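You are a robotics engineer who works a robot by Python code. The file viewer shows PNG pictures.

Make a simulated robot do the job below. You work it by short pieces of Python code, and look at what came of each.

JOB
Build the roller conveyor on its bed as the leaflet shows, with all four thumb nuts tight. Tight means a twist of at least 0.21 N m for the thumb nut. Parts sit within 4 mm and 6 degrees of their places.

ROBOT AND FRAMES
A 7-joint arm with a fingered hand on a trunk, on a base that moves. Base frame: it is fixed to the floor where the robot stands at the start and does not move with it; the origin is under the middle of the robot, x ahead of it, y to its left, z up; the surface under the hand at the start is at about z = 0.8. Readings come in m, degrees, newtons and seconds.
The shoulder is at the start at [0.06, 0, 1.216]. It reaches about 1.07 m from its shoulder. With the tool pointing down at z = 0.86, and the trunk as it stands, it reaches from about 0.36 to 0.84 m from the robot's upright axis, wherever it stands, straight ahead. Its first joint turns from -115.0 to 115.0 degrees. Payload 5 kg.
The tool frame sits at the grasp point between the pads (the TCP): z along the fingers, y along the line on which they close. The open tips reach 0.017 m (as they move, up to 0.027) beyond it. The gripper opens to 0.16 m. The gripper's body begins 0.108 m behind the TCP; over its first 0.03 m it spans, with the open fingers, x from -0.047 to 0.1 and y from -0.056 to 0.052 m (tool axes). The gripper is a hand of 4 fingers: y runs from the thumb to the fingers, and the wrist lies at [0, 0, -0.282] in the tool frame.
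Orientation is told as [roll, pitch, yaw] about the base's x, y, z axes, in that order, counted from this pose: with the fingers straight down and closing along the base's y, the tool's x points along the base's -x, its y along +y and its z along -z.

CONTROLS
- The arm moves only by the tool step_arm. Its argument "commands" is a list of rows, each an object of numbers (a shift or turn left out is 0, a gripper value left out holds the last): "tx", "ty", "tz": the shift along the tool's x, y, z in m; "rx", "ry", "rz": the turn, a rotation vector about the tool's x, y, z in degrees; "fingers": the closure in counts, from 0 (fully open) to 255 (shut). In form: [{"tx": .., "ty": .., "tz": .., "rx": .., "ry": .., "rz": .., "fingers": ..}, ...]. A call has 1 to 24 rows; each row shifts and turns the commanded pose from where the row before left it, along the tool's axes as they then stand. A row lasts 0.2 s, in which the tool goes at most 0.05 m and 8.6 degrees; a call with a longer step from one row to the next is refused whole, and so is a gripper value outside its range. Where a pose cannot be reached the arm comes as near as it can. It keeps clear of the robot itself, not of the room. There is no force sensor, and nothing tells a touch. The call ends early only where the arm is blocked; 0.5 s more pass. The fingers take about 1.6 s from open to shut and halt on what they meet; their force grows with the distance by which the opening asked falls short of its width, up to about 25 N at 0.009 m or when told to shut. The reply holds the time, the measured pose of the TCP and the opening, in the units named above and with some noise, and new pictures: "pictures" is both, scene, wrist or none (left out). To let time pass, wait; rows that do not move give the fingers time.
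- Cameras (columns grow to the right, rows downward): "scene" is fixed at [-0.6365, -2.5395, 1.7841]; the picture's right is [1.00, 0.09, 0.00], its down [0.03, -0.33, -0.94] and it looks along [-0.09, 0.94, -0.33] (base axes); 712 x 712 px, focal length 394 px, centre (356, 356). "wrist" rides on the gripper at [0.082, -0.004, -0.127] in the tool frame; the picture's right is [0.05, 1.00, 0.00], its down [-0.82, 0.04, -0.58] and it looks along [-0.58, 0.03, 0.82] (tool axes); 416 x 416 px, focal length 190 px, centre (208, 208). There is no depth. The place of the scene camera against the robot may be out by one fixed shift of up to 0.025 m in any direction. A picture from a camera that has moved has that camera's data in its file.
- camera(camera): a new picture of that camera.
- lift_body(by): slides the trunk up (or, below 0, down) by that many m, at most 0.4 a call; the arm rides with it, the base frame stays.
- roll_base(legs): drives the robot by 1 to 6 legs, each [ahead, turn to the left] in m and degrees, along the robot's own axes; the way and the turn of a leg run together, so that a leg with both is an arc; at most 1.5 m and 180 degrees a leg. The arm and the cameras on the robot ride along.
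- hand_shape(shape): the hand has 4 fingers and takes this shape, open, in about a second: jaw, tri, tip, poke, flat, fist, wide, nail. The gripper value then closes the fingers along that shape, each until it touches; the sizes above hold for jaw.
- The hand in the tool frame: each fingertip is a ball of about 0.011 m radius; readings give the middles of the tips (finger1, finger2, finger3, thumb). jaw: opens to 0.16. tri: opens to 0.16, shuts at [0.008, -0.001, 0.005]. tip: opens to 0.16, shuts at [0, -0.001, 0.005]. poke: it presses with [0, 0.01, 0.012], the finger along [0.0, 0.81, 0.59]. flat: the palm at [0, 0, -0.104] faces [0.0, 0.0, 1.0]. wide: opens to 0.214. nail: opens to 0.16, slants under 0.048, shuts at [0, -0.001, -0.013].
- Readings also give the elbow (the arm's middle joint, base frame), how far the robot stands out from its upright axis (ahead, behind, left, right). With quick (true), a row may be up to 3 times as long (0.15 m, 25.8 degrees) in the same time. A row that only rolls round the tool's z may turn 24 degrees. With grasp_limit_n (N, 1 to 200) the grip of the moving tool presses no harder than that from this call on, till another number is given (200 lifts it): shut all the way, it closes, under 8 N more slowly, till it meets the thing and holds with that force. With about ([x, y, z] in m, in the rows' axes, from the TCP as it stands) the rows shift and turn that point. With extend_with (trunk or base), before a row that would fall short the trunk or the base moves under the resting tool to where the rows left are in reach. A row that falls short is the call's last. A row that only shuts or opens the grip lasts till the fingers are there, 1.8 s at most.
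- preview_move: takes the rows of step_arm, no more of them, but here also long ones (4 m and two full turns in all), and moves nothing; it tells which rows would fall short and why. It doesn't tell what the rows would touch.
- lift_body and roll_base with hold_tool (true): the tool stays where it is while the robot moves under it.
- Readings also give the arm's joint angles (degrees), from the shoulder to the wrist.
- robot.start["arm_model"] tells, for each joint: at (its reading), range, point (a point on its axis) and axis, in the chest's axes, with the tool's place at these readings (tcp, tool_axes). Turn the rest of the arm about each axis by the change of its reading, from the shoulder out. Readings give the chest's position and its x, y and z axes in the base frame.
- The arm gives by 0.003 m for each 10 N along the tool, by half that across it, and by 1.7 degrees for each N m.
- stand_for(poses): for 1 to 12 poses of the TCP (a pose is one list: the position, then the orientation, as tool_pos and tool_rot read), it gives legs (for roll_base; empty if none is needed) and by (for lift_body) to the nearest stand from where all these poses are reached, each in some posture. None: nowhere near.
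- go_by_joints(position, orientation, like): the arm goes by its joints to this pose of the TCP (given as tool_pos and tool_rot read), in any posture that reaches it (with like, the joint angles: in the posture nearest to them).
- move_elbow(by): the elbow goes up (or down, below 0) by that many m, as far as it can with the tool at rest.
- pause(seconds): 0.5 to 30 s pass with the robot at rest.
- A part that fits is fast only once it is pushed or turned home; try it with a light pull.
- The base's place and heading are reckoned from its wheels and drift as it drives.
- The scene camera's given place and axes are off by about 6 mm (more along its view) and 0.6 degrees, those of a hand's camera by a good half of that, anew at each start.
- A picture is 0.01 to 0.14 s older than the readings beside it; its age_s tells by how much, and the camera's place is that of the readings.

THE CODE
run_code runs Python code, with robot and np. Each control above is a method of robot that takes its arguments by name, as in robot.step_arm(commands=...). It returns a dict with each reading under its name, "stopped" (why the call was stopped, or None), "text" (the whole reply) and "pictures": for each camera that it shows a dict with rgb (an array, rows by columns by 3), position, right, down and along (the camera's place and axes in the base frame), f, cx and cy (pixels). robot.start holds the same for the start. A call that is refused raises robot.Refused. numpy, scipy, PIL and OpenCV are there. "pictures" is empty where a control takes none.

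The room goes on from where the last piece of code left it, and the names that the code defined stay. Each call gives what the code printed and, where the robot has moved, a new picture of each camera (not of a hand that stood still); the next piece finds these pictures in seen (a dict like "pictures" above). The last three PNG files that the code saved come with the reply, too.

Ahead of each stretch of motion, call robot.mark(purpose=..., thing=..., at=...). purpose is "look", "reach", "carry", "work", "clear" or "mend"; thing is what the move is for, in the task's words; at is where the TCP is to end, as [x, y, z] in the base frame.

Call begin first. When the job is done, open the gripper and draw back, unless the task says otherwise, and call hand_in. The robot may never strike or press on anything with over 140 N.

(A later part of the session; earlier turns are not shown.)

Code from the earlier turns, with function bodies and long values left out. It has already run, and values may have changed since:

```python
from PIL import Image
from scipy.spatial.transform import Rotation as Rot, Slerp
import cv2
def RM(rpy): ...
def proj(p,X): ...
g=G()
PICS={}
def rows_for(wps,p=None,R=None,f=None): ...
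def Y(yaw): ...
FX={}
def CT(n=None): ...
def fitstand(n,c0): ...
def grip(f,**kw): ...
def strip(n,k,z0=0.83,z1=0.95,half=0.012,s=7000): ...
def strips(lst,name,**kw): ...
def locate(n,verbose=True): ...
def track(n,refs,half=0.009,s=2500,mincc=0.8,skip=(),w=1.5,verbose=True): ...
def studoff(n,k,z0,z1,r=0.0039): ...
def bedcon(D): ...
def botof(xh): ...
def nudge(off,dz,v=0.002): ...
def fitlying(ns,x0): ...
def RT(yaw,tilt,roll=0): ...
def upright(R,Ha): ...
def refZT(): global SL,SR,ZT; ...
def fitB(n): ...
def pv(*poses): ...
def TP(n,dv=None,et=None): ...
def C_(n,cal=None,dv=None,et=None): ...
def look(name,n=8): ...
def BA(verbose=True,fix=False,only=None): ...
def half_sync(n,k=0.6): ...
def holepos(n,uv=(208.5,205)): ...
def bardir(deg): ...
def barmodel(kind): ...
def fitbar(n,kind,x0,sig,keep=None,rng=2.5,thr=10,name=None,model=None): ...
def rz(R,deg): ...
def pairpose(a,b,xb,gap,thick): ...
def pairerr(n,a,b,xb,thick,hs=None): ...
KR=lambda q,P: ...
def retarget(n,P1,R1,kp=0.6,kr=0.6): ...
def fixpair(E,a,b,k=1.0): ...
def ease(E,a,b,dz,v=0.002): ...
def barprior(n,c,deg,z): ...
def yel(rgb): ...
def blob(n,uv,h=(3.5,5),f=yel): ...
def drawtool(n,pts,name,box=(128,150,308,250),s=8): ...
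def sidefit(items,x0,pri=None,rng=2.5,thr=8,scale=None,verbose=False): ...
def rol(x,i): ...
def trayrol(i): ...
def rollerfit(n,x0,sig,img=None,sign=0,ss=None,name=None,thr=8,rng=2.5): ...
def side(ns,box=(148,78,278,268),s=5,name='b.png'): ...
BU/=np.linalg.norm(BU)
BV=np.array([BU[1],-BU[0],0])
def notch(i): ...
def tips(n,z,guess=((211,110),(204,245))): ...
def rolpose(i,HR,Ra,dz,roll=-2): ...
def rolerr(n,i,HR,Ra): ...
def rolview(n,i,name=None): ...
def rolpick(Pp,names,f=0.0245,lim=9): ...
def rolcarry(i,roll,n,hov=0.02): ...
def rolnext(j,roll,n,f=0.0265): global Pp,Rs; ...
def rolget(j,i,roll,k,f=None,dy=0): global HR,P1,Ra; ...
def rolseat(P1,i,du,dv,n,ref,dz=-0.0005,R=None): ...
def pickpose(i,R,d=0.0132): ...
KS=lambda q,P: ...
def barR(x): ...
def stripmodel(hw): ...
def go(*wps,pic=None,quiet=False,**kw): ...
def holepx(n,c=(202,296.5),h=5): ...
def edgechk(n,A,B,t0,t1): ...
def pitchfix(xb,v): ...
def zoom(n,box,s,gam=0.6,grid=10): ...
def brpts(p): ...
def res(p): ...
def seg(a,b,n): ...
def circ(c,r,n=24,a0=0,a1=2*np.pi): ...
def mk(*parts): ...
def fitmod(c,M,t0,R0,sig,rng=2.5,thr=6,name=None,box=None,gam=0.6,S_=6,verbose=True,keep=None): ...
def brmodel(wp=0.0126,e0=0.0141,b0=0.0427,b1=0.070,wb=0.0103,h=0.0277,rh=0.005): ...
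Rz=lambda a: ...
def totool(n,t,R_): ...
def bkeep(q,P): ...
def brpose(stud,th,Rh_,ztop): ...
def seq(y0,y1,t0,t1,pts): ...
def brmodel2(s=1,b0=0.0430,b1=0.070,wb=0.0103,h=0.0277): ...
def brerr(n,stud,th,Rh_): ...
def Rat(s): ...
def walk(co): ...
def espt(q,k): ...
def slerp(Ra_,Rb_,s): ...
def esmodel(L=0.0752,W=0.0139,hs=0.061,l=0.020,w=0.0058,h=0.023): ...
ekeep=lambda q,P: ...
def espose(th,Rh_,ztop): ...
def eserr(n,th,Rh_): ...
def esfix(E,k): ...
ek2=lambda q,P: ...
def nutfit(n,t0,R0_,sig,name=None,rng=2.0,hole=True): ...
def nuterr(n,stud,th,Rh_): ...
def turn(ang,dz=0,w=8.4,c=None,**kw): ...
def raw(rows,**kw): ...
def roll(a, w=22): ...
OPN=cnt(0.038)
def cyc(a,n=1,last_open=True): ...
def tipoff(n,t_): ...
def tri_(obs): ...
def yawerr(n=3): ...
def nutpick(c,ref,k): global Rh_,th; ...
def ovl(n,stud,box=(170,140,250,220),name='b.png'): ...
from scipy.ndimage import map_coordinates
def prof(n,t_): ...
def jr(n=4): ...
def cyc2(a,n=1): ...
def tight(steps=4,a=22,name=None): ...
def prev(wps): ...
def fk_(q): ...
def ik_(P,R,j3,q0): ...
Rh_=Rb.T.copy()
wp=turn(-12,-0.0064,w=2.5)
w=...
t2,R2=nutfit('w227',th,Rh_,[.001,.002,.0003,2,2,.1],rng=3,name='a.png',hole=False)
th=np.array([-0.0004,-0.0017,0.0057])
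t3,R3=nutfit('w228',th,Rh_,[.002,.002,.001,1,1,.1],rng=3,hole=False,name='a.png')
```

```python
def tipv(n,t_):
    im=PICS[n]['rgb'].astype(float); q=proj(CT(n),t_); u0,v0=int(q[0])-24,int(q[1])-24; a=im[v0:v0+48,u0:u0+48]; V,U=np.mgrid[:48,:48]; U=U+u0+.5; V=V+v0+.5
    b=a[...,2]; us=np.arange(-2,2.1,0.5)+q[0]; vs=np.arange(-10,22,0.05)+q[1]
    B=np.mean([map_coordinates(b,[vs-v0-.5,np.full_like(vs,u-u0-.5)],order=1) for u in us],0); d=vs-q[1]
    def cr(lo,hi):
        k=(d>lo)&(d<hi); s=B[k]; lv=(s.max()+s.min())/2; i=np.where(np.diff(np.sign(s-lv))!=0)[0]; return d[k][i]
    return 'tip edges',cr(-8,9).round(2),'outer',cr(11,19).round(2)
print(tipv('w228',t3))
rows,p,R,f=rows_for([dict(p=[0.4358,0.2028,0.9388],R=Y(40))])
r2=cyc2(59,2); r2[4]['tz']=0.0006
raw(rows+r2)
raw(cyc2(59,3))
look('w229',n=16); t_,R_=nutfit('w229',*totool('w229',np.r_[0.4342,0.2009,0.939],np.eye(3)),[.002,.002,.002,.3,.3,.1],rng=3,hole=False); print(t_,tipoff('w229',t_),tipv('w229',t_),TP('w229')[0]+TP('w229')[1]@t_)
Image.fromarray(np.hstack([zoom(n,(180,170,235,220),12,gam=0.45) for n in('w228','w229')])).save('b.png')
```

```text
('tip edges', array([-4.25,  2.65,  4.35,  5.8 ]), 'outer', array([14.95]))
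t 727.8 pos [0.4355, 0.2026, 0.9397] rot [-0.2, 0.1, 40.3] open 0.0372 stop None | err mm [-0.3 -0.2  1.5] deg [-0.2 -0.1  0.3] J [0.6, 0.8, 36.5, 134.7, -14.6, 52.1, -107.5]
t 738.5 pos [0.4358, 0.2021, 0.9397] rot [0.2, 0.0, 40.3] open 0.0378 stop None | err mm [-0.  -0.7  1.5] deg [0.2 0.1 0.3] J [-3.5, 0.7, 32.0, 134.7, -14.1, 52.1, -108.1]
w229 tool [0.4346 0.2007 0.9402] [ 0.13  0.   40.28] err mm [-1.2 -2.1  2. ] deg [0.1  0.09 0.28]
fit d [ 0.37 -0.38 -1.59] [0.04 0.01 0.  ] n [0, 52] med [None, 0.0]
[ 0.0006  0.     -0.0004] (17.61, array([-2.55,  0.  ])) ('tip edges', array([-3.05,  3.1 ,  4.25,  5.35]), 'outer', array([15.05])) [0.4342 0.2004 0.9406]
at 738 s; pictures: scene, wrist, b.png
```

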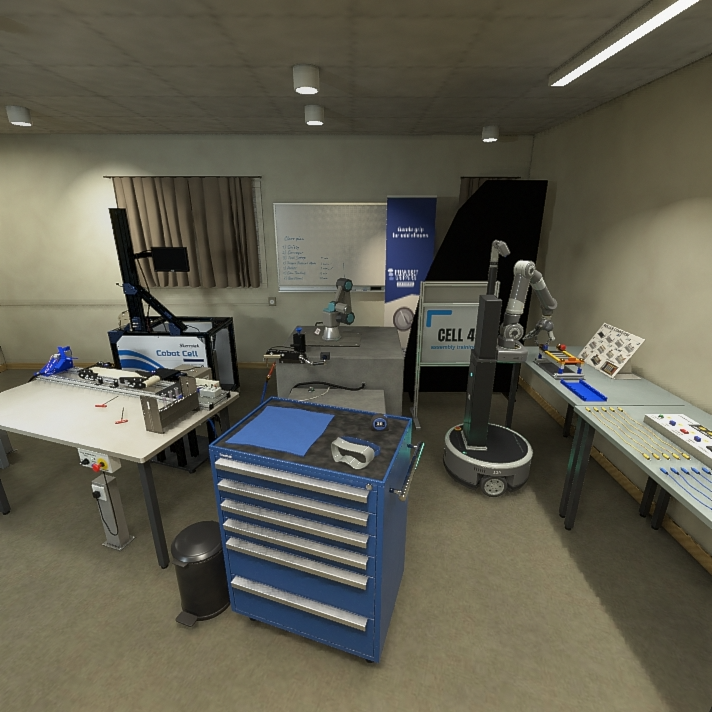

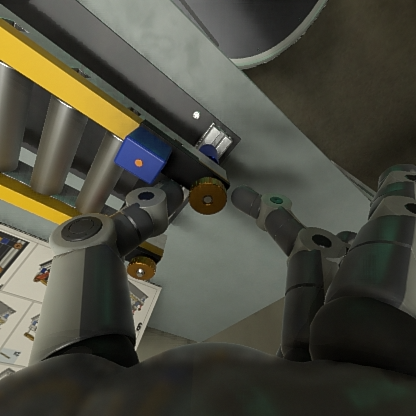

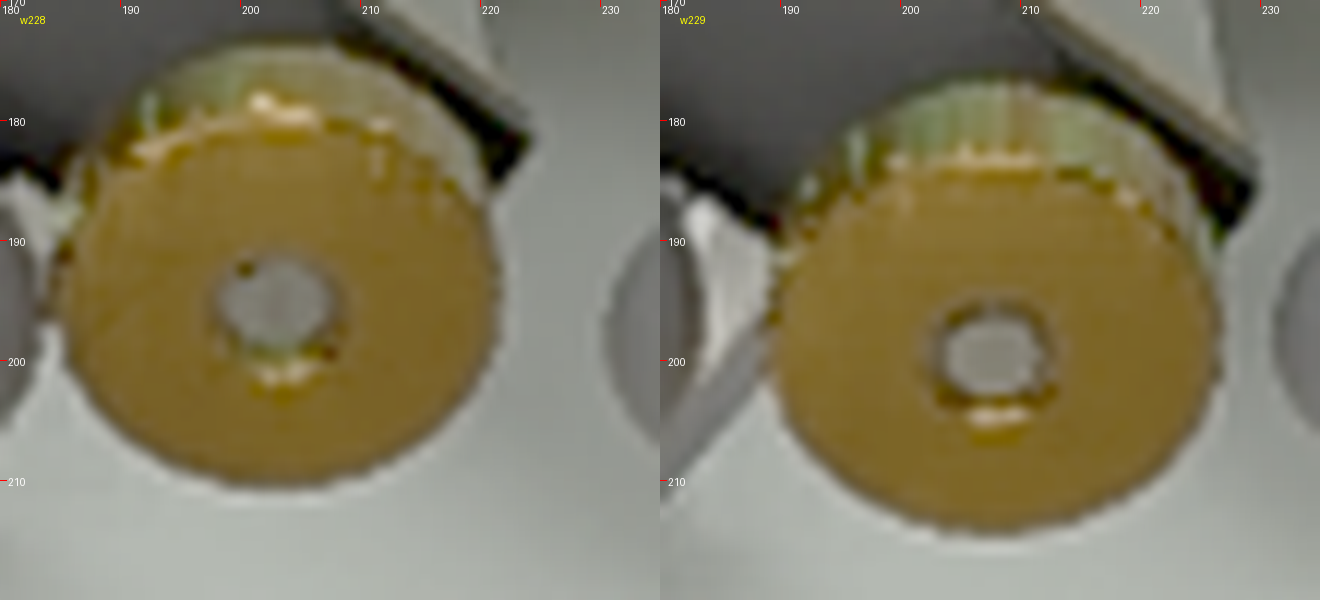

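```python
raw([dict(tx=0.0004,ty=0.0008,tz=0.001)]+cyc2(61,2))
for i,n in enumerate([3,3,3,3,3,1]):
    rows=cyc2(61,n)
    if i<5 and g.last['tool_pos'][2]>0.9378: rows[0].update(tz=0.0007)
    raw(rows)
look('w230',n=16); t_,R_=nutfit('w230',*totool('w230',np.r_[0.4342,0.2006,0.9355],np.eye(3)),[.002,.002,.002,.3,.3,.1],rng=3,hole=False); print(t_,tipv('w230',t_),TP('w230')[0]+TP('w230')[1]@t_)
Image.fromarray(np.hstack([zoom(n,(180,170,235,220),12,gam=0.45) for n in('w229','w230')])).save('b.png')
```

```text
t 746.4 pos [0.4344, 0.2034, 0.9385] rot [0.0, 0.0, 40.4] open 0.0386 stop None | err mm [-0.6  0.2  1.3] deg [-0.   0.   0.4] J [-6.0, 0.8, 29.9, 134.8, -14.1, 51.8, -107.9]
t 757.5 pos [0.4346, 0.2015, 0.9374] rot [0.4, 0.2, 40.3] open 0.0374 stop None | err mm [-0.4 -1.7  0.9] deg [0.2 0.4 0.3] J [-8.4, 1.0, 27.2, 134.8, -13.8, 51.8, -108.2]
t 768.4 pos [0.4368, 0.2021, 0.9392] rot [0.4, 0.0, 40.3] open 0.0384 stop None | err mm [ 1.8 -1.1  2.7] deg [0.3 0.3 0.3] J [-10.4, 0.6, 25.1, 135.0, -13.6, 51.7, -108.5]
t 778.9 pos [0.4339, 0.2031, 0.9373] rot [0.2, -0.1, 40.0] open 0.0375 stop None | err mm [-1.1 -0.1  1.5] deg [0.2 0.1 0. ] J [-12.2, 0.9, 23.5, 135.1, -13.6, 51.2, -107.7]
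t 789.4 pos [0.4342, 0.2028, 0.9373] rot [0.2, -0.1, 40.2] open 0.0372 stop None | err mm [-0.8 -0.4  1.5] deg [0.2 0.1 0.2] J [-13.3, 0.9, 22.3, 135.1, -13.6, 51.2, -108.0]
t 800.0 pos [0.4353, 0.2025, 0.9374] rot [0.0, 0.0, 40.4] open 0.0393 stop None | err mm [ 0.3 -0.7  1.6] deg [-0.   0.   0.4] J [-14.2, 0.9, 21.4, 134.9, -14.0, 51.6, -108.0]
t 804.1 pos [0.4342, 0.2016, 0.9368] rot [0.3, 0.2, 40.3] open 0.0387 stop None | err mm [-0.8 -1.6  1. ] deg [0.1 0.3 0.3] J [-14.4, 1.1, 21.2, 134.9, -13.9, 51.6, -108.0]
w230 tool [0.433  0.2009 0.937 ] [ 0.25  0.15 40.27] err mm [-2.  -2.2  1.2] deg [0.09 0.28 0.27]
fit d [ 1.36  0.15 -1.58] [-0.   -0.03 -0.  ] n [0, 56] med [None, 0.04]
[ 0.0006 -0.0009 -0.0001] ('tip edges', array([-4.65, -1.05]), 'outer', array([15.15])) [0.4331 0.1998 0.9371]
at 804 s; pictures: scene, wrist, b.png
```

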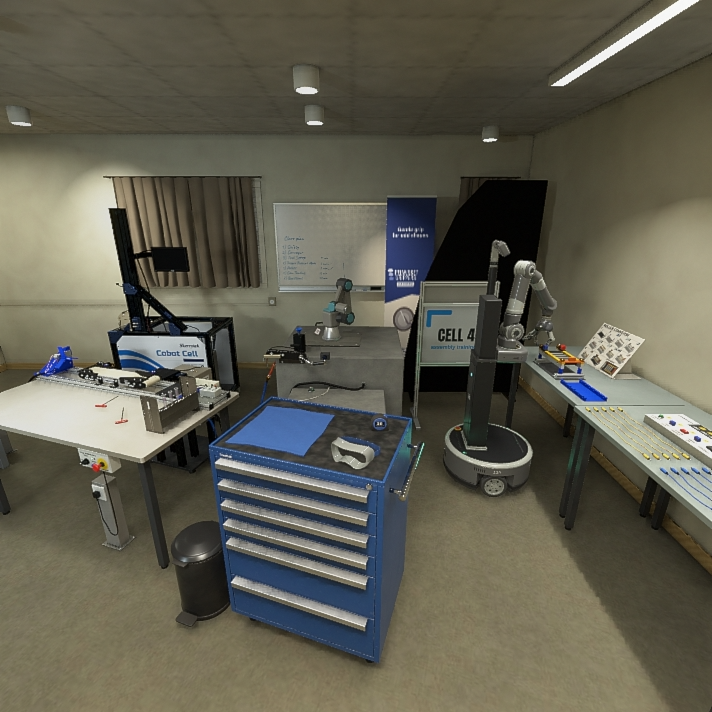

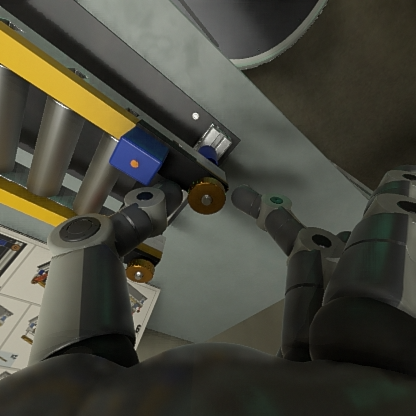

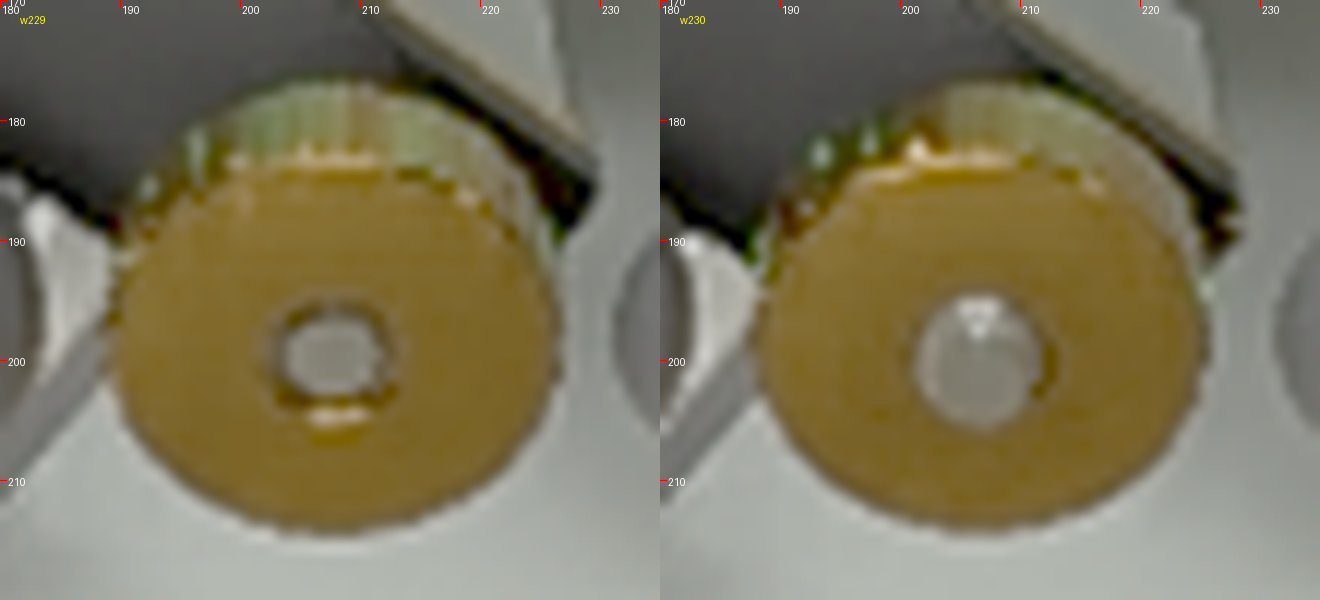

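```python
def errv(): return np.r_[(np.array(g.last['tool_pos'])-g.p)*1000,Rot.from_matrix(RM(g.last['tool_rot'])@g.R.T).as_rotvec(degrees=True)]
k=231
def bite(a=58,tz=0):
    global k
    rows=roll(-a); 
    if tz: rows[0]['tz']=tz
    raw(rows+[dict(fingers=255.)],grasp_limit_n=200); ea=errv()
    raw(roll(a,12)); eb=errv(); j1=np.r_[g.last['joint angles'],g.last['tool_rot'][2]]; look('w%d'%k,n=4); k+=1
    raw([dict(fingers=OPN)]); ec=errv(); j0=np.r_[g.last['joint angles'],g.last['tool_rot'][2]]
    print('>>> slide',(eb-ec)[:2].round(1),'lag',eb[5].round(2),'spring',(j0-j1).round(1)); return np.hypot(*(eb-ec)[:2]),eb[5],(j0-j1)[6]
for i in range(3):
    s,l,sp=bite(tz=0.0007 if i==0 else 0)
    if s>3.5 or l>0.75: break
look('w%d'%k,n=16); k+=1
Image.fromarray(np.hstack([zoom('w%d'%m,(180,168,235,222),6,gam=0.45) for m in range(230,k)])).save('b.png')
```

```text
t 806.2 pos [0.4333, 0.2031, 0.9363] rot [0.2, 0.1, 98.2] open 0.0256 stop None | err mm [-1.7 -0.1  1.2] deg [-0.1  0.2  0.2] J [-13.8, 1.3, 22.1, 135.0, -14.3, 51.4, -165.4]
t 807.7 pos [0.4363, 0.2056, 0.9363] rot [0.1, -0.3, 40.9] open 0.0248 stop None | err mm [1.3 2.4 1.2] deg [ 0.3 -0.2  0.9] J [-14.7, 1.2, 21.0, 134.9, -13.8, 50.8, -108.2]
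w231 tool [0.4349 0.2041 0.9358] [ 0.07 -0.34 40.94] err mm [-0.1  0.9  0.7] deg [ 0.27 -0.21  0.94]
t 809.1 pos [0.4349, 0.203, 0.9361] rot [0.3, 0.4, 40.3] open 0.0381 stop None | err mm [-0.1 -0.2  1. ] deg [-0.   0.5  0.3] J [-14.6, 1.1, 21.0, 134.9, -13.7, 51.6, -108.3]
>>> slide [1.4 2.6] lag 0.9 spring [ 0.1 -0.1  0.   0.   0.1  0.8 -0.1 -0.6]
w232 tool [0.4339 0.2017 0.9357] [ 0.33  0.3  40.27] err mm [-1.1 -1.4  0.6] deg [0.06 0.44 0.26]
at 809 s; pictures: scene, wrist, b.png
```

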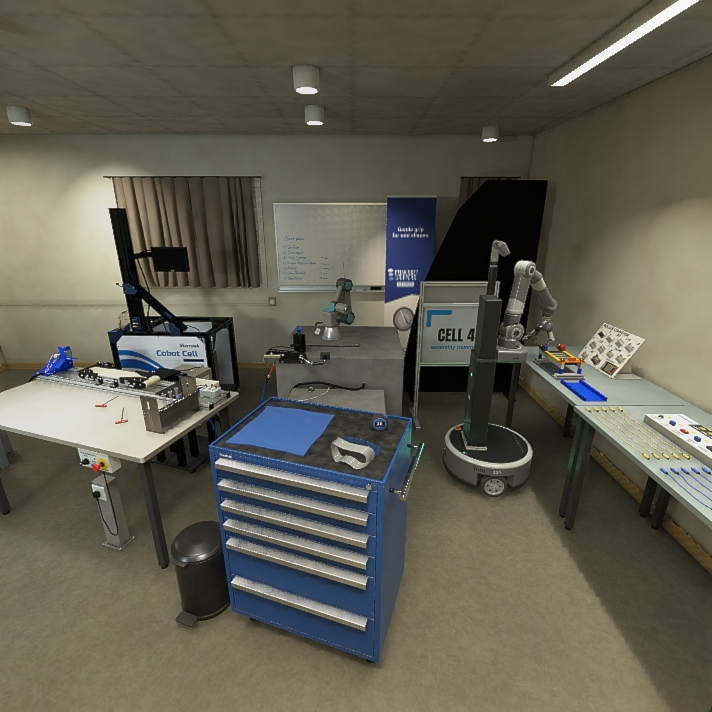

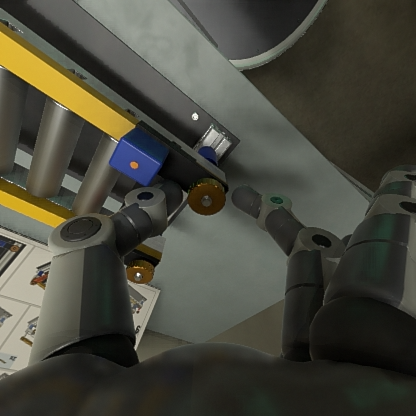

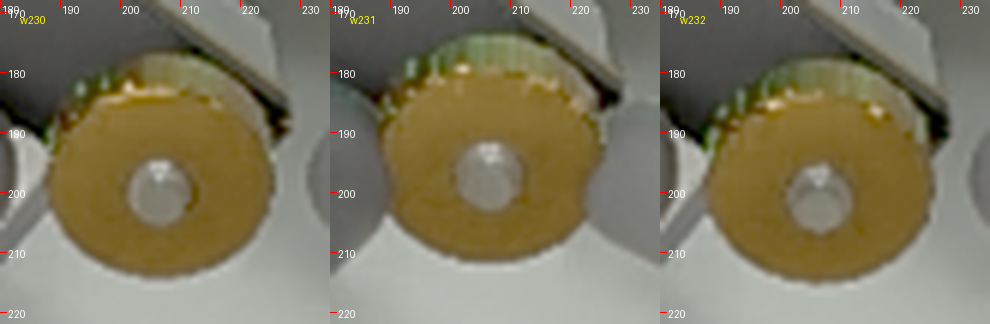

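```python
k0=k
raw(roll(-58)+[dict(fingers=255.)]); ea=errv(); look('w%d'%k,n=4); k+=1
raw(roll(22,11)); look('w%d'%k,n=4); k+=1
raw(roll(22,11)); eb=errv(); j1=np.r_[g.last['joint angles'],g.last['tool_rot'][2]]; look('w%d'%k,n=4); k+=1
raw([dict(fingers=OPN)]); ec=errv(); j0=np.r_[g.last['joint angles'],g.last['tool_rot'][2]]
print('>>> slide',(eb-ec)[:2].round(1),'lag',eb[5].round(2),'spring',(j0-j1).round(1))
look('w%d'%k,n=16); k+=1
Image.fromarray(np.hstack([zoom('w%d'%m,(180,168,235,222),6,gam=0.45) for m in range(k0,k)])).save('b.png')
```

```text
t 811.6 pos [0.4349, 0.2033, 0.936] rot [0.2, -0.3, 98.4] open 0.0245 stop None | err mm [-0.1  0.1  0.9] deg [0.3 0.2 0.4] J [-13.8, 1.0, 21.8, 135.1, -13.7, 51.4, -166.1]
w233 tool [0.4339 0.2009 0.9356] [ 0.21 -0.26 98.33] err mm [-1.1 -2.2  0.5] deg [0.22 0.25 0.33]
t 812.4 pos [0.4359, 0.2024, 0.9359] rot [0.3, -0.3, 76.4] open 0.0245 stop None | err mm [ 0.9 -0.8  0.8] deg [0.4 0.2 0.4] J [-14.0, 1.1, 21.5, 135.0, -13.5, 51.4, -144.3]
w234 tool [0.4339 0.2013 0.9359] [ 0.37 -0.19 76.33] err mm [-1.1 -1.8  0.8] deg [0.27 0.32 0.33]
t 813.2 pos [0.4364, 0.2025, 0.9358] rot [0.4, 0.2, 54.4] open 0.0245 stop None | err mm [ 1.4 -0.7  0.7] deg [0.1 0.4 0.4] J [-14.4, 1.4, 21.2, 134.7, -13.9, 51.7, -122.0]
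w235 tool [0.4343 0.2017 0.9361] [ 0.35  0.22 54.38] err mm [-0.7 -1.5  1. ] deg [0.03 0.41 0.38]
t 814.6 pos [0.4355, 0.2008, 0.9367] rot [0.3, 0.2, 54.3] open 0.0382 stop None | err mm [ 0.5 -2.4  1.6] deg [0.  0.4 0.3] J [-14.4, 1.2, 21.2, 134.8, -14.0, 51.8, -122.1]
>>> slide [0.9 1.7] lag 0.4 spring [ 0.  -0.2  0.   0.1 -0.1  0.1 -0.1 -0.1]
w236 tool [0.4339 0.2004 0.9369] [ 0.3   0.22 54.34] err mm [-1.1 -2.7  1.8] deg [-0.    0.37  0.34]
at 815 s; pictures: scene, wrist, b.png
```

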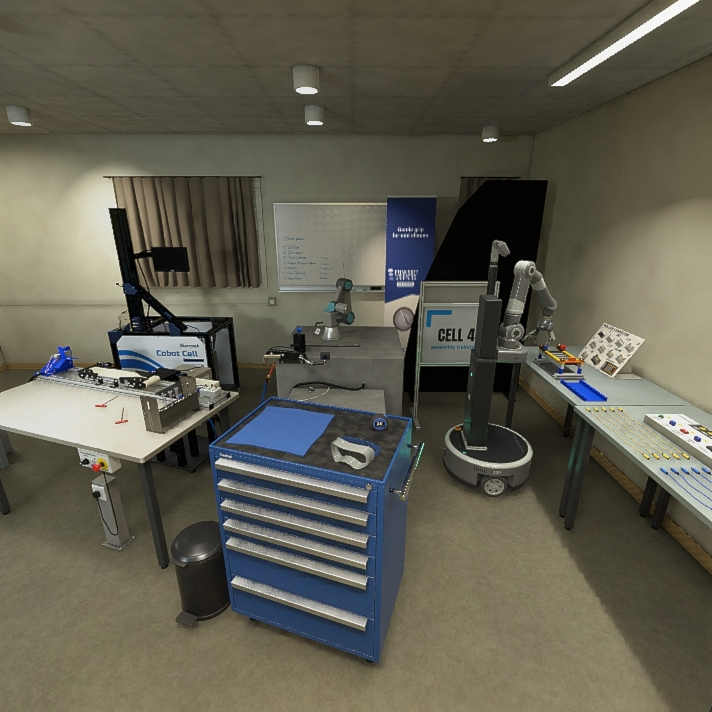

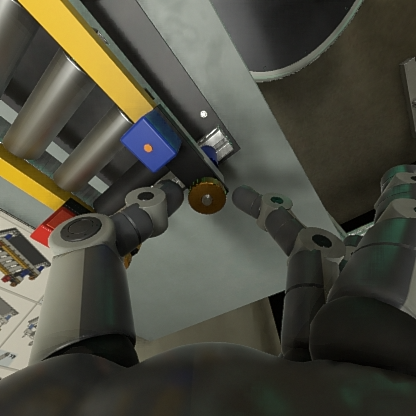

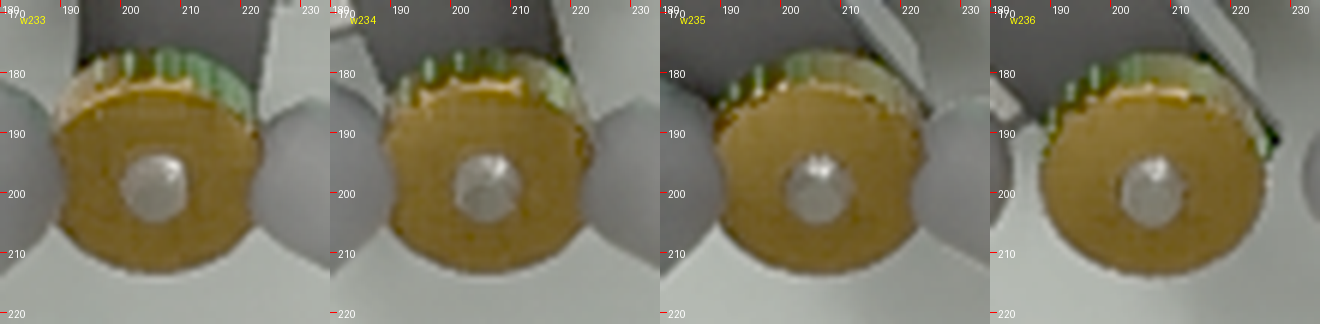

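```python
k0=k
for i in range(3):
    s,l,sp=bite(46)
    if s>3.5: break
Image.fromarray(np.hstack([zoom('w%d'%m,(180,168,235,222),6,gam=0.45) for m in range(k0-2,k)])).save('b.png')
```

```text
t 816.7 pos [0.4346, 0.2038, 0.9357] rot [0.1, -0.1, 100.2] open 0.025 stop None | err mm [-0.4  0.6  0.6] deg [0.1 0.1 0.2] J [-13.9, 1.1, 21.9, 135.0, -13.8, 51.3, -167.6]
t 818.0 pos [0.4349, 0.2033, 0.9358] rot [0.4, 0.0, 54.4] open 0.0247 stop None | err mm [-0.1  0.1  0.7] deg [0.2 0.3 0.4] J [-14.4, 1.1, 21.2, 135.0, -13.6, 51.3, -122.2]
w237 tool [0.434  0.2021 0.9363] [ 0.3  -0.08 54.41] err mm [-1.  -1.   1.2] deg [0.24 0.2  0.42]
t 819.5 pos [0.4365, 0.2024, 0.9373] rot [0.3, -0.1, 54.2] open 0.0385 stop None | err mm [ 1.5 -0.8  2.2] deg [0.3 0.2 0.2] J [-14.4, 1.0, 21.2, 135.0, -13.6, 51.4, -122.1]
>>> slide [-1.6  0.9] lag 0.4 spring [ 0.  -0.1  0.   0.   0.   0.1  0.1 -0.2]
t 821.8 pos [0.4353, 0.2029, 0.9358] rot [0.4, 0.0, 100.0] open 0.0263 stop None | err mm [ 0.3 -0.3  0.7] deg [-0.1  0.4 -0. ] J [-13.9, 1.3, 21.9, 134.8, -13.9, 51.5, -167.5]
t 823.0 pos [0.4343, 0.2034, 0.936] rot [0.3, 0.4, 54.5] open 0.0258 stop None | err mm [-0.7  0.2  0.9] deg [-0.1  0.5  0.5] J [-14.6, 1.3, 21.2, 134.8, -14.1, 51.8, -122.0]
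w238 tool [0.4332 0.2017 0.9356] [ 0.28  0.36 54.45] err mm [-1.8 -1.4  0.5] deg [-0.12  0.44  0.45]
t 824.5 pos [0.4338, 0.2035, 0.9362] rot [0.2, 0.5, 54.1] open 0.04 stop None | err mm [-1.2  0.3  1.1] deg [-0.3  0.5  0.1] J [-14.6, 1.2, 21.2, 134.8, -14.1, 51.8, -121.7]
>>> slide [ 0.5 -0.1] lag 0.5 spring [ 0.  -0.1  0.   0.   0.   0.   0.3 -0.4]
t 827.0 pos [0.4346, 0.2035, 0.936] rot [0.2, -0.1, 100.1] open 0.0255 stop None | err mm [-0.4  0.3  0.9] deg [0.1 0.2 0.1] J [-13.9, 1.1, 21.7, 135.0, -13.8, 51.4, -167.8]
t 828.2 pos [0.4352, 0.2035, 0.9369] rot [0.2, -0.3, 54.6] open 0.0243 stop None | err mm [0.2 0.3 1.8] deg [ 0.4 -0.   0.6] J [-14.5, 0.9, 21.1, 135.0, -13.5, 51.4, -122.5]
w239 tool [0.4338 0.2019 0.9372] [ 0.26 -0.24 54.57] err mm [-1.1 -1.2  2.1] deg [0.35 0.07 0.57]
t 829.5 pos [0.4346, 0.202, 0.9368] rot [0.2, 0.0, 54.3] open 0.0388 stop None | err mm [-0.4 -1.2  1.7] deg [0.1 0.2 0.3] J [-14.5, 0.8, 21.1, 135.1, -13.6, 51.4, -122.2]
>>> slide [0.6 1.5] lag 0.6 spring [ 0.  -0.1  0.   0.1 -0.1  0.   0.3 -0.3]
at 830 s; pictures: scene, wrist, b.png
```

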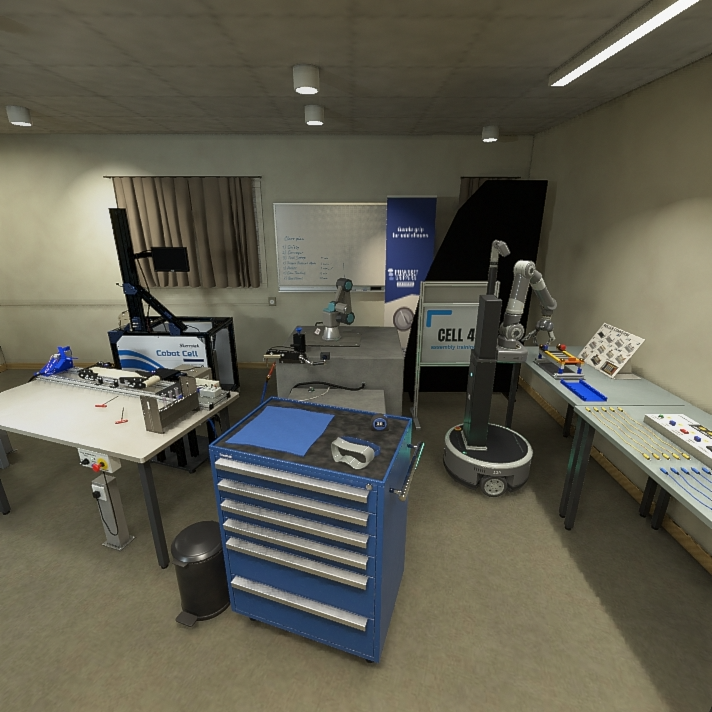

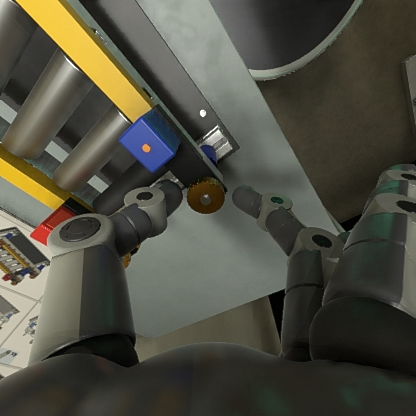

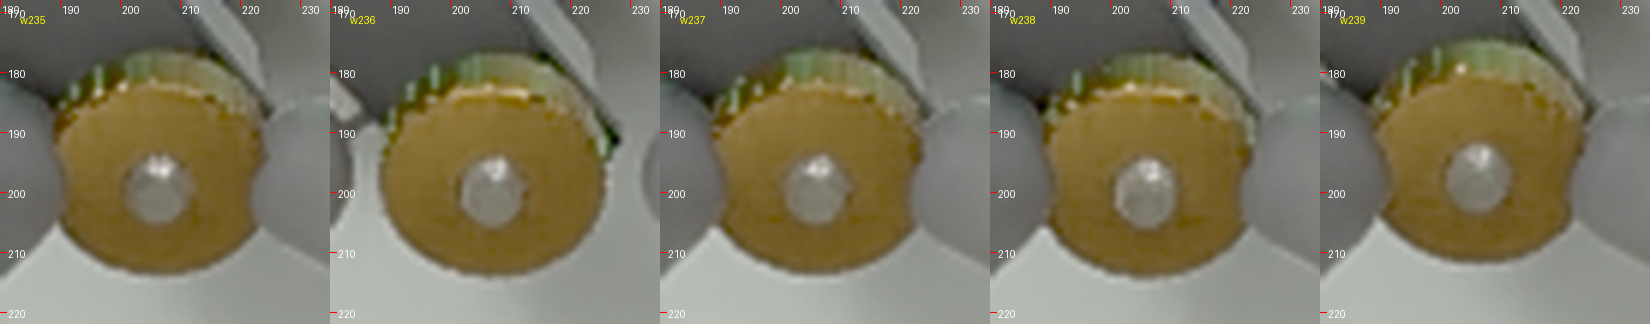

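```python
def tipv2(n):
    im=PICS[n]['rgb'].astype(float); b=im[...,2]; a=b[185:212,195:218]; lv=(np.percentile(a,30)+np.median(a[a>np.percentile(a,85)]))/2
    m=a>lv; V,U=np.mgrid[185:212,195:218]; uc=U[m].mean()+.5; vc=V[m].mean()+.5
    us=np.arange(-1.5,1.6,0.5)+uc; vs=np.arange(0,22,0.02)+vc
    B=np.mean([map_coordinates(b,[vs-.5,np.full_like(vs,u-.5)],order=3) for u in us],0); d=vs-vc
    def cr(lo,hi):
        k=(d>lo)&(d<hi); s=B[k]; lv=(s[:25].mean()+s[-25:].mean())/2; i=np.where(np.diff(np.sign(s-lv))!=0)[0]; return vs[k][i[0]]
    e1,e2=cr(2.5,9.5),cr(11,19); return round(uc,1),round(e1,2),round(e2,2),round(e2-e1,2)
look('w%d'%k,n=16); k+=1
for m in range(230,k):
    try: print(m,tipv2('w%d'%m))
    except Exception as e: print(m,e)
```

```text
w240 tool [0.4333 0.2006 0.9368] [ 0.26 -0.08 54.27] err mm [-1.7 -2.5  1.7] deg [0.22 0.16 0.27]
230 (np.float64(206.4), np.float64(205.41), np.float64(214.57), np.float64(9.16))
231 (np.float64(206.1), np.float64(203.97), np.float64(212.55), np.float64(8.58))
232 (np.float64(206.8), np.float64(206.49), np.float64(215.35), np.float64(8.86))
233 (np.float64(206.2), np.float64(204.93), np.float64(213.79), np.float64(8.86))
234 (np.float64(206.2), np.float64(204.9), np.float64(213.78), np.float64(8.88))
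235 (np.float64(206.5), np.float64(205.14), np.float64(214.0), np.float64(8.86))
236 (np.float64(206.7), np.float64(205.6), np.float64(214.22), np.float64(8.62))
237 (np.float64(206.2), np.float64(205.13), np.float64(213.87), np.float64(8.74))
238 (np.float64(206.3), np.float64(205.86), np.float64(214.54), np.float64(8.68))
239 (np.float64(206.2), np.float64(203.79), np.float64(212.23), np.float64(8.44))
240 (np.float64(205.8), np.float64(205.08), np.float64(213.8), np.float64(8.72))
at 830 s; pictures: none, as the robot has not moved
```

```python
k0=k
raw(roll(-46)+[dict(fingers=255.)]); look('w%d'%k,n=4); k+=1
for i in range(3):
    raw(roll(15,15)); look('w%d'%k,n=4); k+=1
eb=errv(); j1=np.r_[g.last['joint angles'],g.last['tool_rot'][2]]
raw([dict(fingers=OPN)]); ec=errv(); j0=np.r_[g.last['joint angles'],g.last['tool_rot'][2]]
print('>>> slide',(eb-ec)[:2].round(1),'lag',eb[5].round(2),'spring',(j0-j1).round(1))
look('w%d'%k,n=16); k+=1
for m in range(k0,k): print(m,tipv2('w%d'%m))
Image.fromarray(np.hstack([zoom('w%d'%m,(180,168,235,222),6,gam=0.45) for m in range(k0,k)])).save('b.png')
```

```text
t 832.0 pos [0.4352, 0.2017, 0.936] rot [0.3, -0.1, 99.9] open 0.0251 stop None | err mm [ 0.2 -1.5  0.9] deg [ 0.   0.3 -0.1] J [-14.1, 1.1, 21.5, 134.9, -13.8, 51.6, -167.7]
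w241 tool [0.4343 0.2007 0.9364] [ 0.32 -0.15 99.87] err mm [-0.7 -2.5  1.3] deg [ 0.1   0.34 -0.13]
t 832.6 pos [0.4352, 0.2021, 0.9361] rot [0.4, -0.2, 85.6] open 0.0251 stop None | err mm [ 0.2 -1.1  1. ] deg [0.2 0.4 0.6] J [-14.3, 1.1, 21.3, 134.9, -13.7, 51.6, -153.5]
w242 tool [0.4337 0.2014 0.937 ] [ 0.42 -0.16 85.57] err mm [-1.2 -1.8  1.9] deg [0.19 0.41 0.57]
t 833.2 pos [0.4353, 0.2058, 0.9363] rot [0.2, -0.3, 70.6] open 0.0251 stop None | err mm [0.3 2.6 1.2] deg [0.3 0.1 0.6] J [-14.6, 1.1, 21.2, 134.8, -13.5, 51.3, -138.4]
w243 tool [0.4343 0.2042 0.937 ] [ 0.27 -0.39 70.64] err mm [-0.6  1.   1.9] deg [0.46 0.13 0.64]
t 833.9 pos [0.4345, 0.2028, 0.9361] rot [0.1, 0.0, 55.5] open 0.0251 stop None | err mm [-0.5 -0.4  1. ] deg [0.1 0.1 0.5] J [-14.8, 1.0, 21.0, 135.0, -13.9, 51.4, -123.0]
w244 tool [0.4334 0.2022 0.9366] [ 0.1  -0.03 55.51] err mm [-1.5 -1.   1.5] deg [0.08 0.07 0.51]
t 835.4 pos [0.4345, 0.2018, 0.9367] rot [0.2, 0.1, 55.1] open 0.0393 stop None | err mm [-0.5 -1.4  1.6] deg [0.  0.2 0.1] J [-14.8, 0.9, 21.0, 135.1, -14.0, 51.4, -122.6]
>>> slide [0. 1.] lag 0.5 spring [ 0.  -0.1  0.   0.1 -0.1  0.   0.4 -0.4]
w245 tool [0.4333 0.2007 0.9366] [ 0.06  0.04 55.09] err mm [-1.7 -2.4  1.5] deg [0.   0.08 0.09]
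241 (np.float64(206.7), np.float64(204.35), np.float64(213.01), np.float64(8.66))
242 (np.float64(206.7), np.float64(204.09), np.float64(212.87), np.float64(8.78))
243 (np.float64(206.6), np.float64(209.89), np.float64(219.59), np.float64(9.7))
244 (np.float64(206.0), np.float64(204.74), np.float64(213.18), np.float64(8.44))
245 (np.float64(205.6), np.float64(205.79), np.float64(214.53), np.float64(8.74))
at 835 s; pictures: scene, wrist, b.png
```

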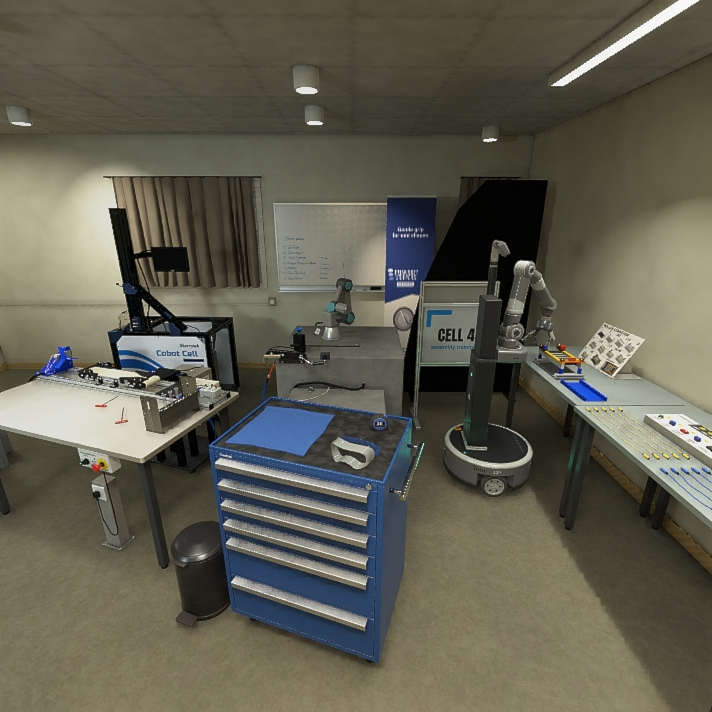

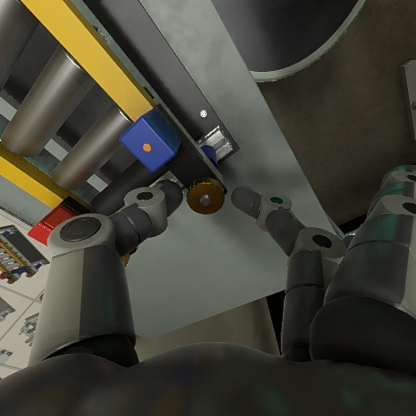

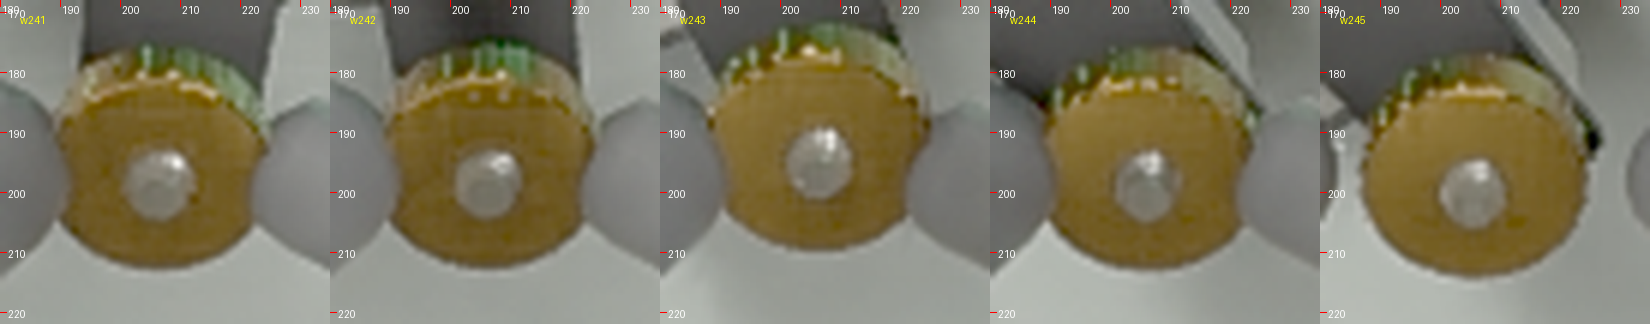

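```python
k0=k
raw(roll(-35,12)+[dict(fingers=255.)]); J=[g.last['joint angles'][6]]
for i in range(3):
    raw([dict(rz=1.5)]*4+[dict(rz=0.7),dict(rz=0.3)]); look('w%d'%k,n=4); k+=1; J.append(g.last['joint angles'][6]-7*(i+1))
    if i>0 and errv()[5]>0.8: break
eb=errv(); j1=np.r_[g.last['joint angles'],g.last['tool_rot'][2]]
raw([dict(fingers=OPN)]); ec=errv(); j0=np.r_[g.last['joint angles'],g.last['tool_rot'][2]]
print('>>> slide',(eb-ec)[:2].round(1),'lag',eb[5].round(2),'spring',(j0-j1).round(1),'J7 norm',np.round(J,1),'released',round(j0[6]-7*(i+1),1))
look('w%d'%k,n=16); k+=1
Image.fromarray(np.hstack([zoom('w%d'%m,(180,168,235,222),6,gam=0.45) for m in range(k0,k)])).save('b.png')
```

```text
t 837.9 pos [0.4345, 0.2038, 0.9361] rot [0.0, 0.1, 90.2] open 0.0252 stop None | err mm [-0.5  0.6  1. ] deg [-0.1 -0.   0.2] J [-14.4, 1.2, 21.5, 134.9, -14.2, 51.4, -157.2]
t 839.2 pos [0.4347, 0.2042, 0.9361] rot [0.2, 0.3, 83.9] open 0.0248 stop None | err mm [-0.3  1.   1. ] deg [-0.3  0.2  0.9] J [-14.5, 1.4, 21.4, 134.7, -14.3, 51.6, -151.1]
w246 tool [0.434  0.2024 0.9362] [ 0.23  0.27 83.95] err mm [-1.  -0.8  1.1] deg [-0.24  0.26  0.95]
t 840.5 pos [0.4359, 0.2068, 0.9365] rot [0.4, 0.0, 76.5] open 0.0241 stop None | err mm [0.9 3.6 1.4] deg [0.1 0.4 0.5] J [-14.7, 1.3, 21.3, 134.6, -14.0, 51.6, -143.9]
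w247 tool [0.4346 0.205  0.9369] [ 0.38 -0.07 76.53] err mm [-0.4  1.8  1.8] deg [0.15 0.35 0.53]
t 842.0 pos [0.4363, 0.207, 0.9368] rot [0.5, -0.3, 69.7] open 0.024 stop None | err mm [1.3 3.8 1.7] deg [0.5 0.4 0.7] J [-14.6, 1.4, 21.0, 134.5, -13.4, 51.5, -137.8]
w248 tool [0.4358 0.2051 0.9365] [ 0.51 -0.27 69.75] err mm [0.8 2.  1.4] deg [0.44 0.38 0.76]
t 843.5 pos [0.4361, 0.2027, 0.9359] rot [0.6, -0.1, 69.2] open 0.0378 stop None | err mm [ 1.1 -0.5  0.8] deg [0.3 0.5 0.2] J [-14.5, 1.2, 21.0, 134.8, -13.6, 51.6, -137.3]
>>> slide [0.2 4.3] lag 0.7 spring [ 0.1 -0.2  0.   0.3 -0.2  0.1  0.5 -0.5] J7 norm [-157.2 -158.1 -157.9 -158.8] released -158.3
w249 tool [0.4341 0.2015 0.9365] [ 0.54 -0.11 69.24] err mm [-0.9 -1.7  1.4] deg [0.3  0.46 0.24]
at 843 s; pictures: scene, wrist, b.png
```

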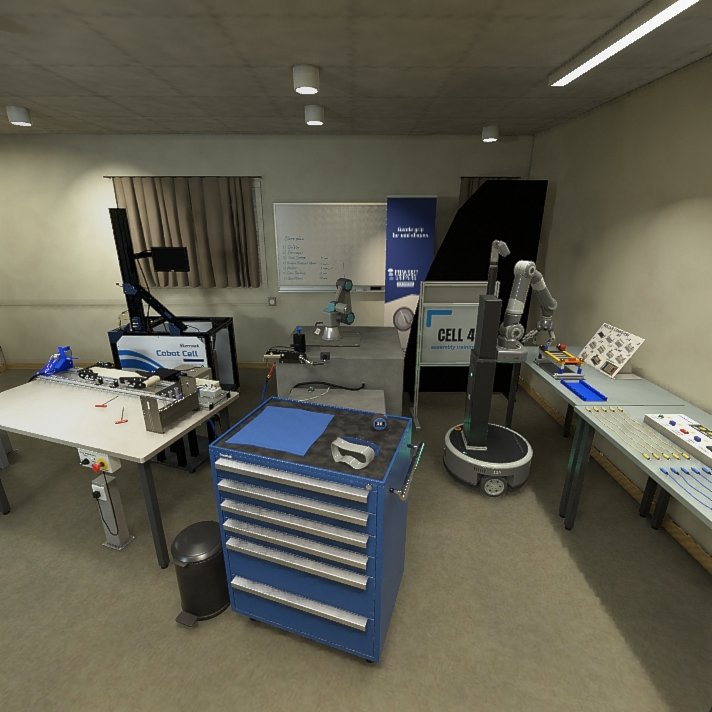

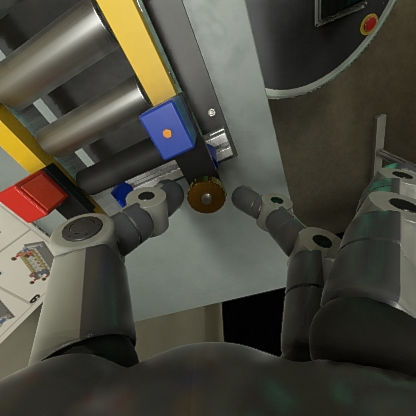

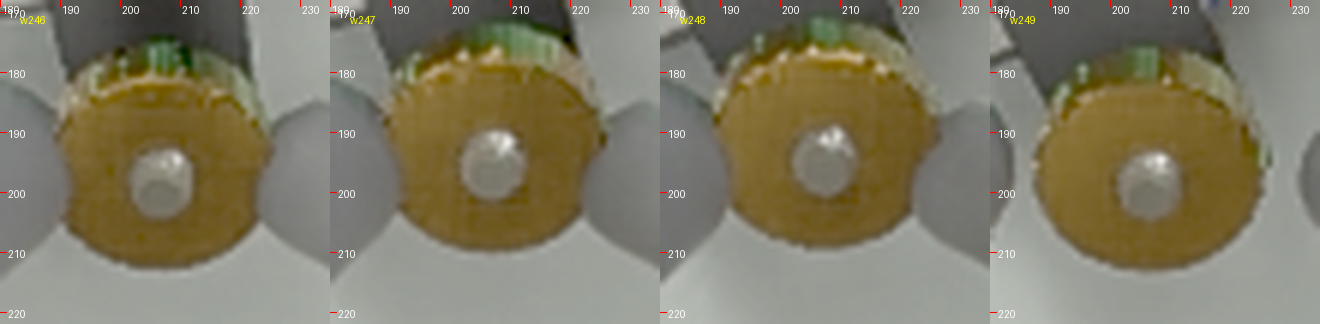

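```python
def overlay(n,box,s,lines,gam=0.5):
    im=np.ascontiguousarray(zoom(n,box,s,gam=gam,grid=20)); c=C_(n)
    for A,B,col in lines:
        P=np.linspace(A,B,30); q=(proj(c,P)-box[:2])*s
        for u,v in q: cv2.circle(im,(int(round(u)),int(round(v))),1,col,-1)
    return im
def plate(st,hw=0.012,z=0.919,L=0.075):
    S_=np.r_[FX[st][:2],z]; return [(S_+BV*s*hw+BU*0.012,S_+BV*s*hw-BU*L,(0,255,0)) for s in(-1,1)]
def stripl(st,hw=0.008,z=0.9145):
    S_=np.r_[FX[st][:2],z]; return [(S_+BV*s*hw-BU*0.08,S_+BV*s*hw-BU*0.2,(255,0,255)) for s in(-1,1)]
a=overlay('w246',(120,0,260,220),4,plate('stNL')+stripl('stNL'))
b=overlay('w223',(140,0,280,220),4,plate('stNL')+stripl('stNL'))
c=overlay('w216',(160,130,300,350),4,plate('stFL')+stripl('stFL'))
Image.fromarray(np.hstack([a,b,c])).save('a.png')
```

```text
at 843 s; pictures: a.png
```

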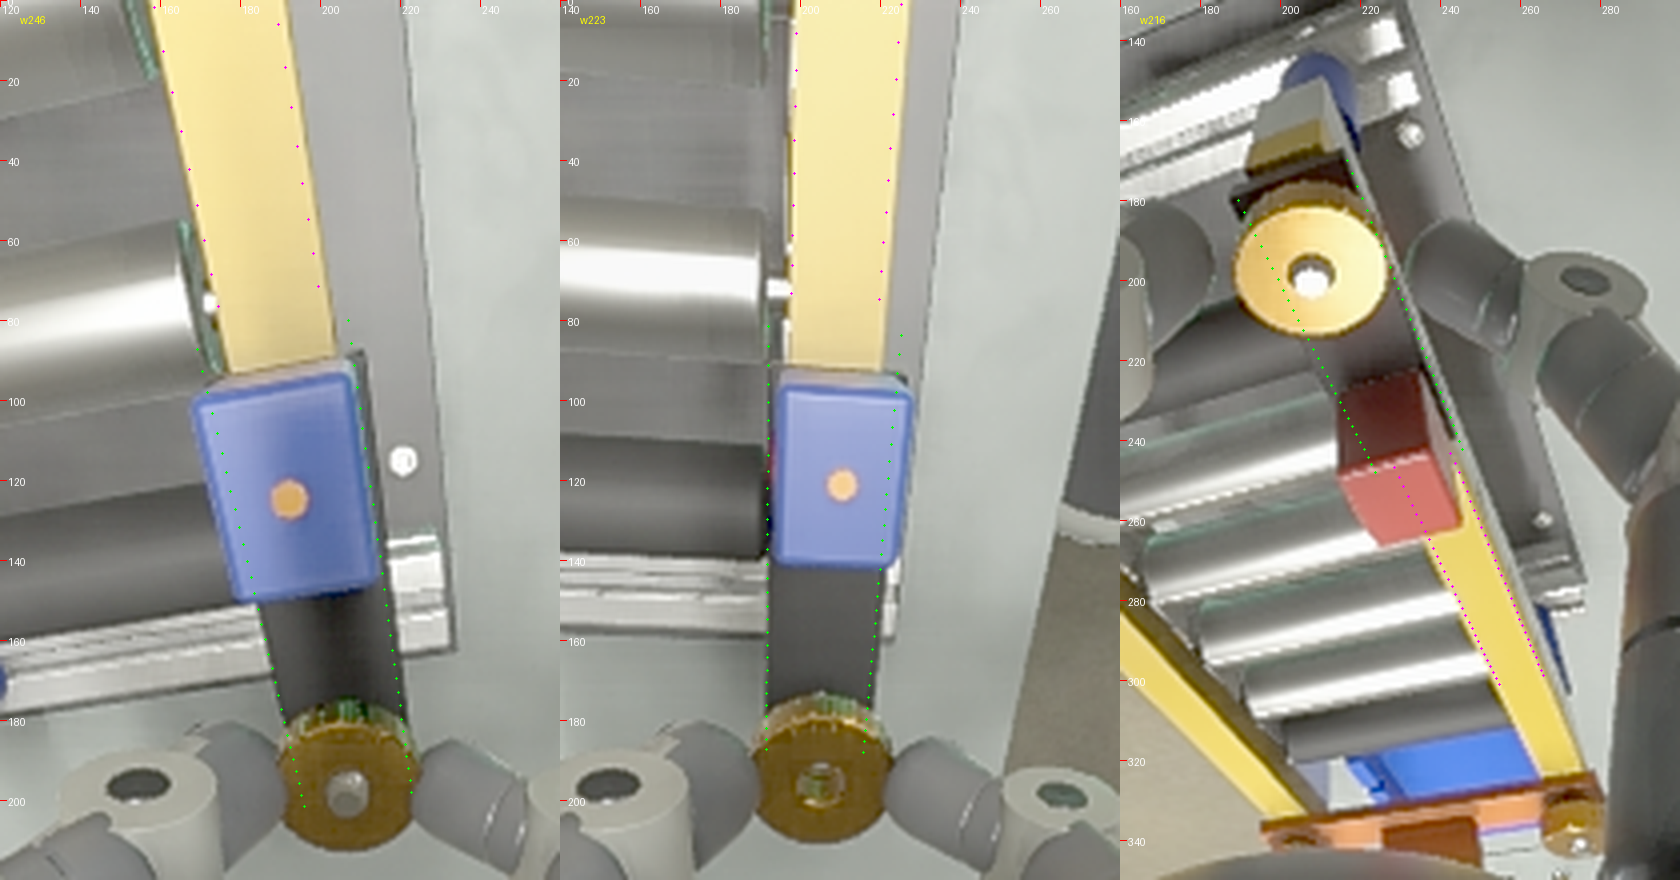

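```python
def rect(n,st,z,u=(-0.095,0.03),v=(-0.035,0.035),s=6000,gam=0.5):
    S_=np.r_[FX[st][:2],z]; U,V=np.meshgrid(np.arange(u[1],u[0],-1/s),np.arange(v[0],v[1],1/s),indexing='ij')
    P=S_+U[...,None]*BU+V[...,None]*BV; q=proj(C_(n),P.reshape(-1,3)).reshape(U.shape+(2,)).astype(np.float32)-0.5
    im=cv2.remap((255*(PICS[n]['rgb']/255.)**gam).astype(np.uint8),q[...,0],q[...,1],cv2.INTER_CUBIC)
    for vv in(-0.012,0,0.012): im[::6,int((vv-v[0])*s)]=(0,255,0)
    for uu in(0,-0.04,-0.07): im[int((u[1]-uu)*s),::6]=(0,255,0)
    cv2.putText(im,n,(5,20),0,0.6,(255,255,0),1); return im
Image.fromarray(np.hstack([rect(n,'stFL',0.919) for n in('w208','w212','w221','w226')])).save('a.png')
Image.fromarray(np.hstack([rect(n,'stFL',0.948) for n in('w208','w212','w221','w226')])).save('b.png')
```

```text
at 843 s; pictures: a.png, b.png
```

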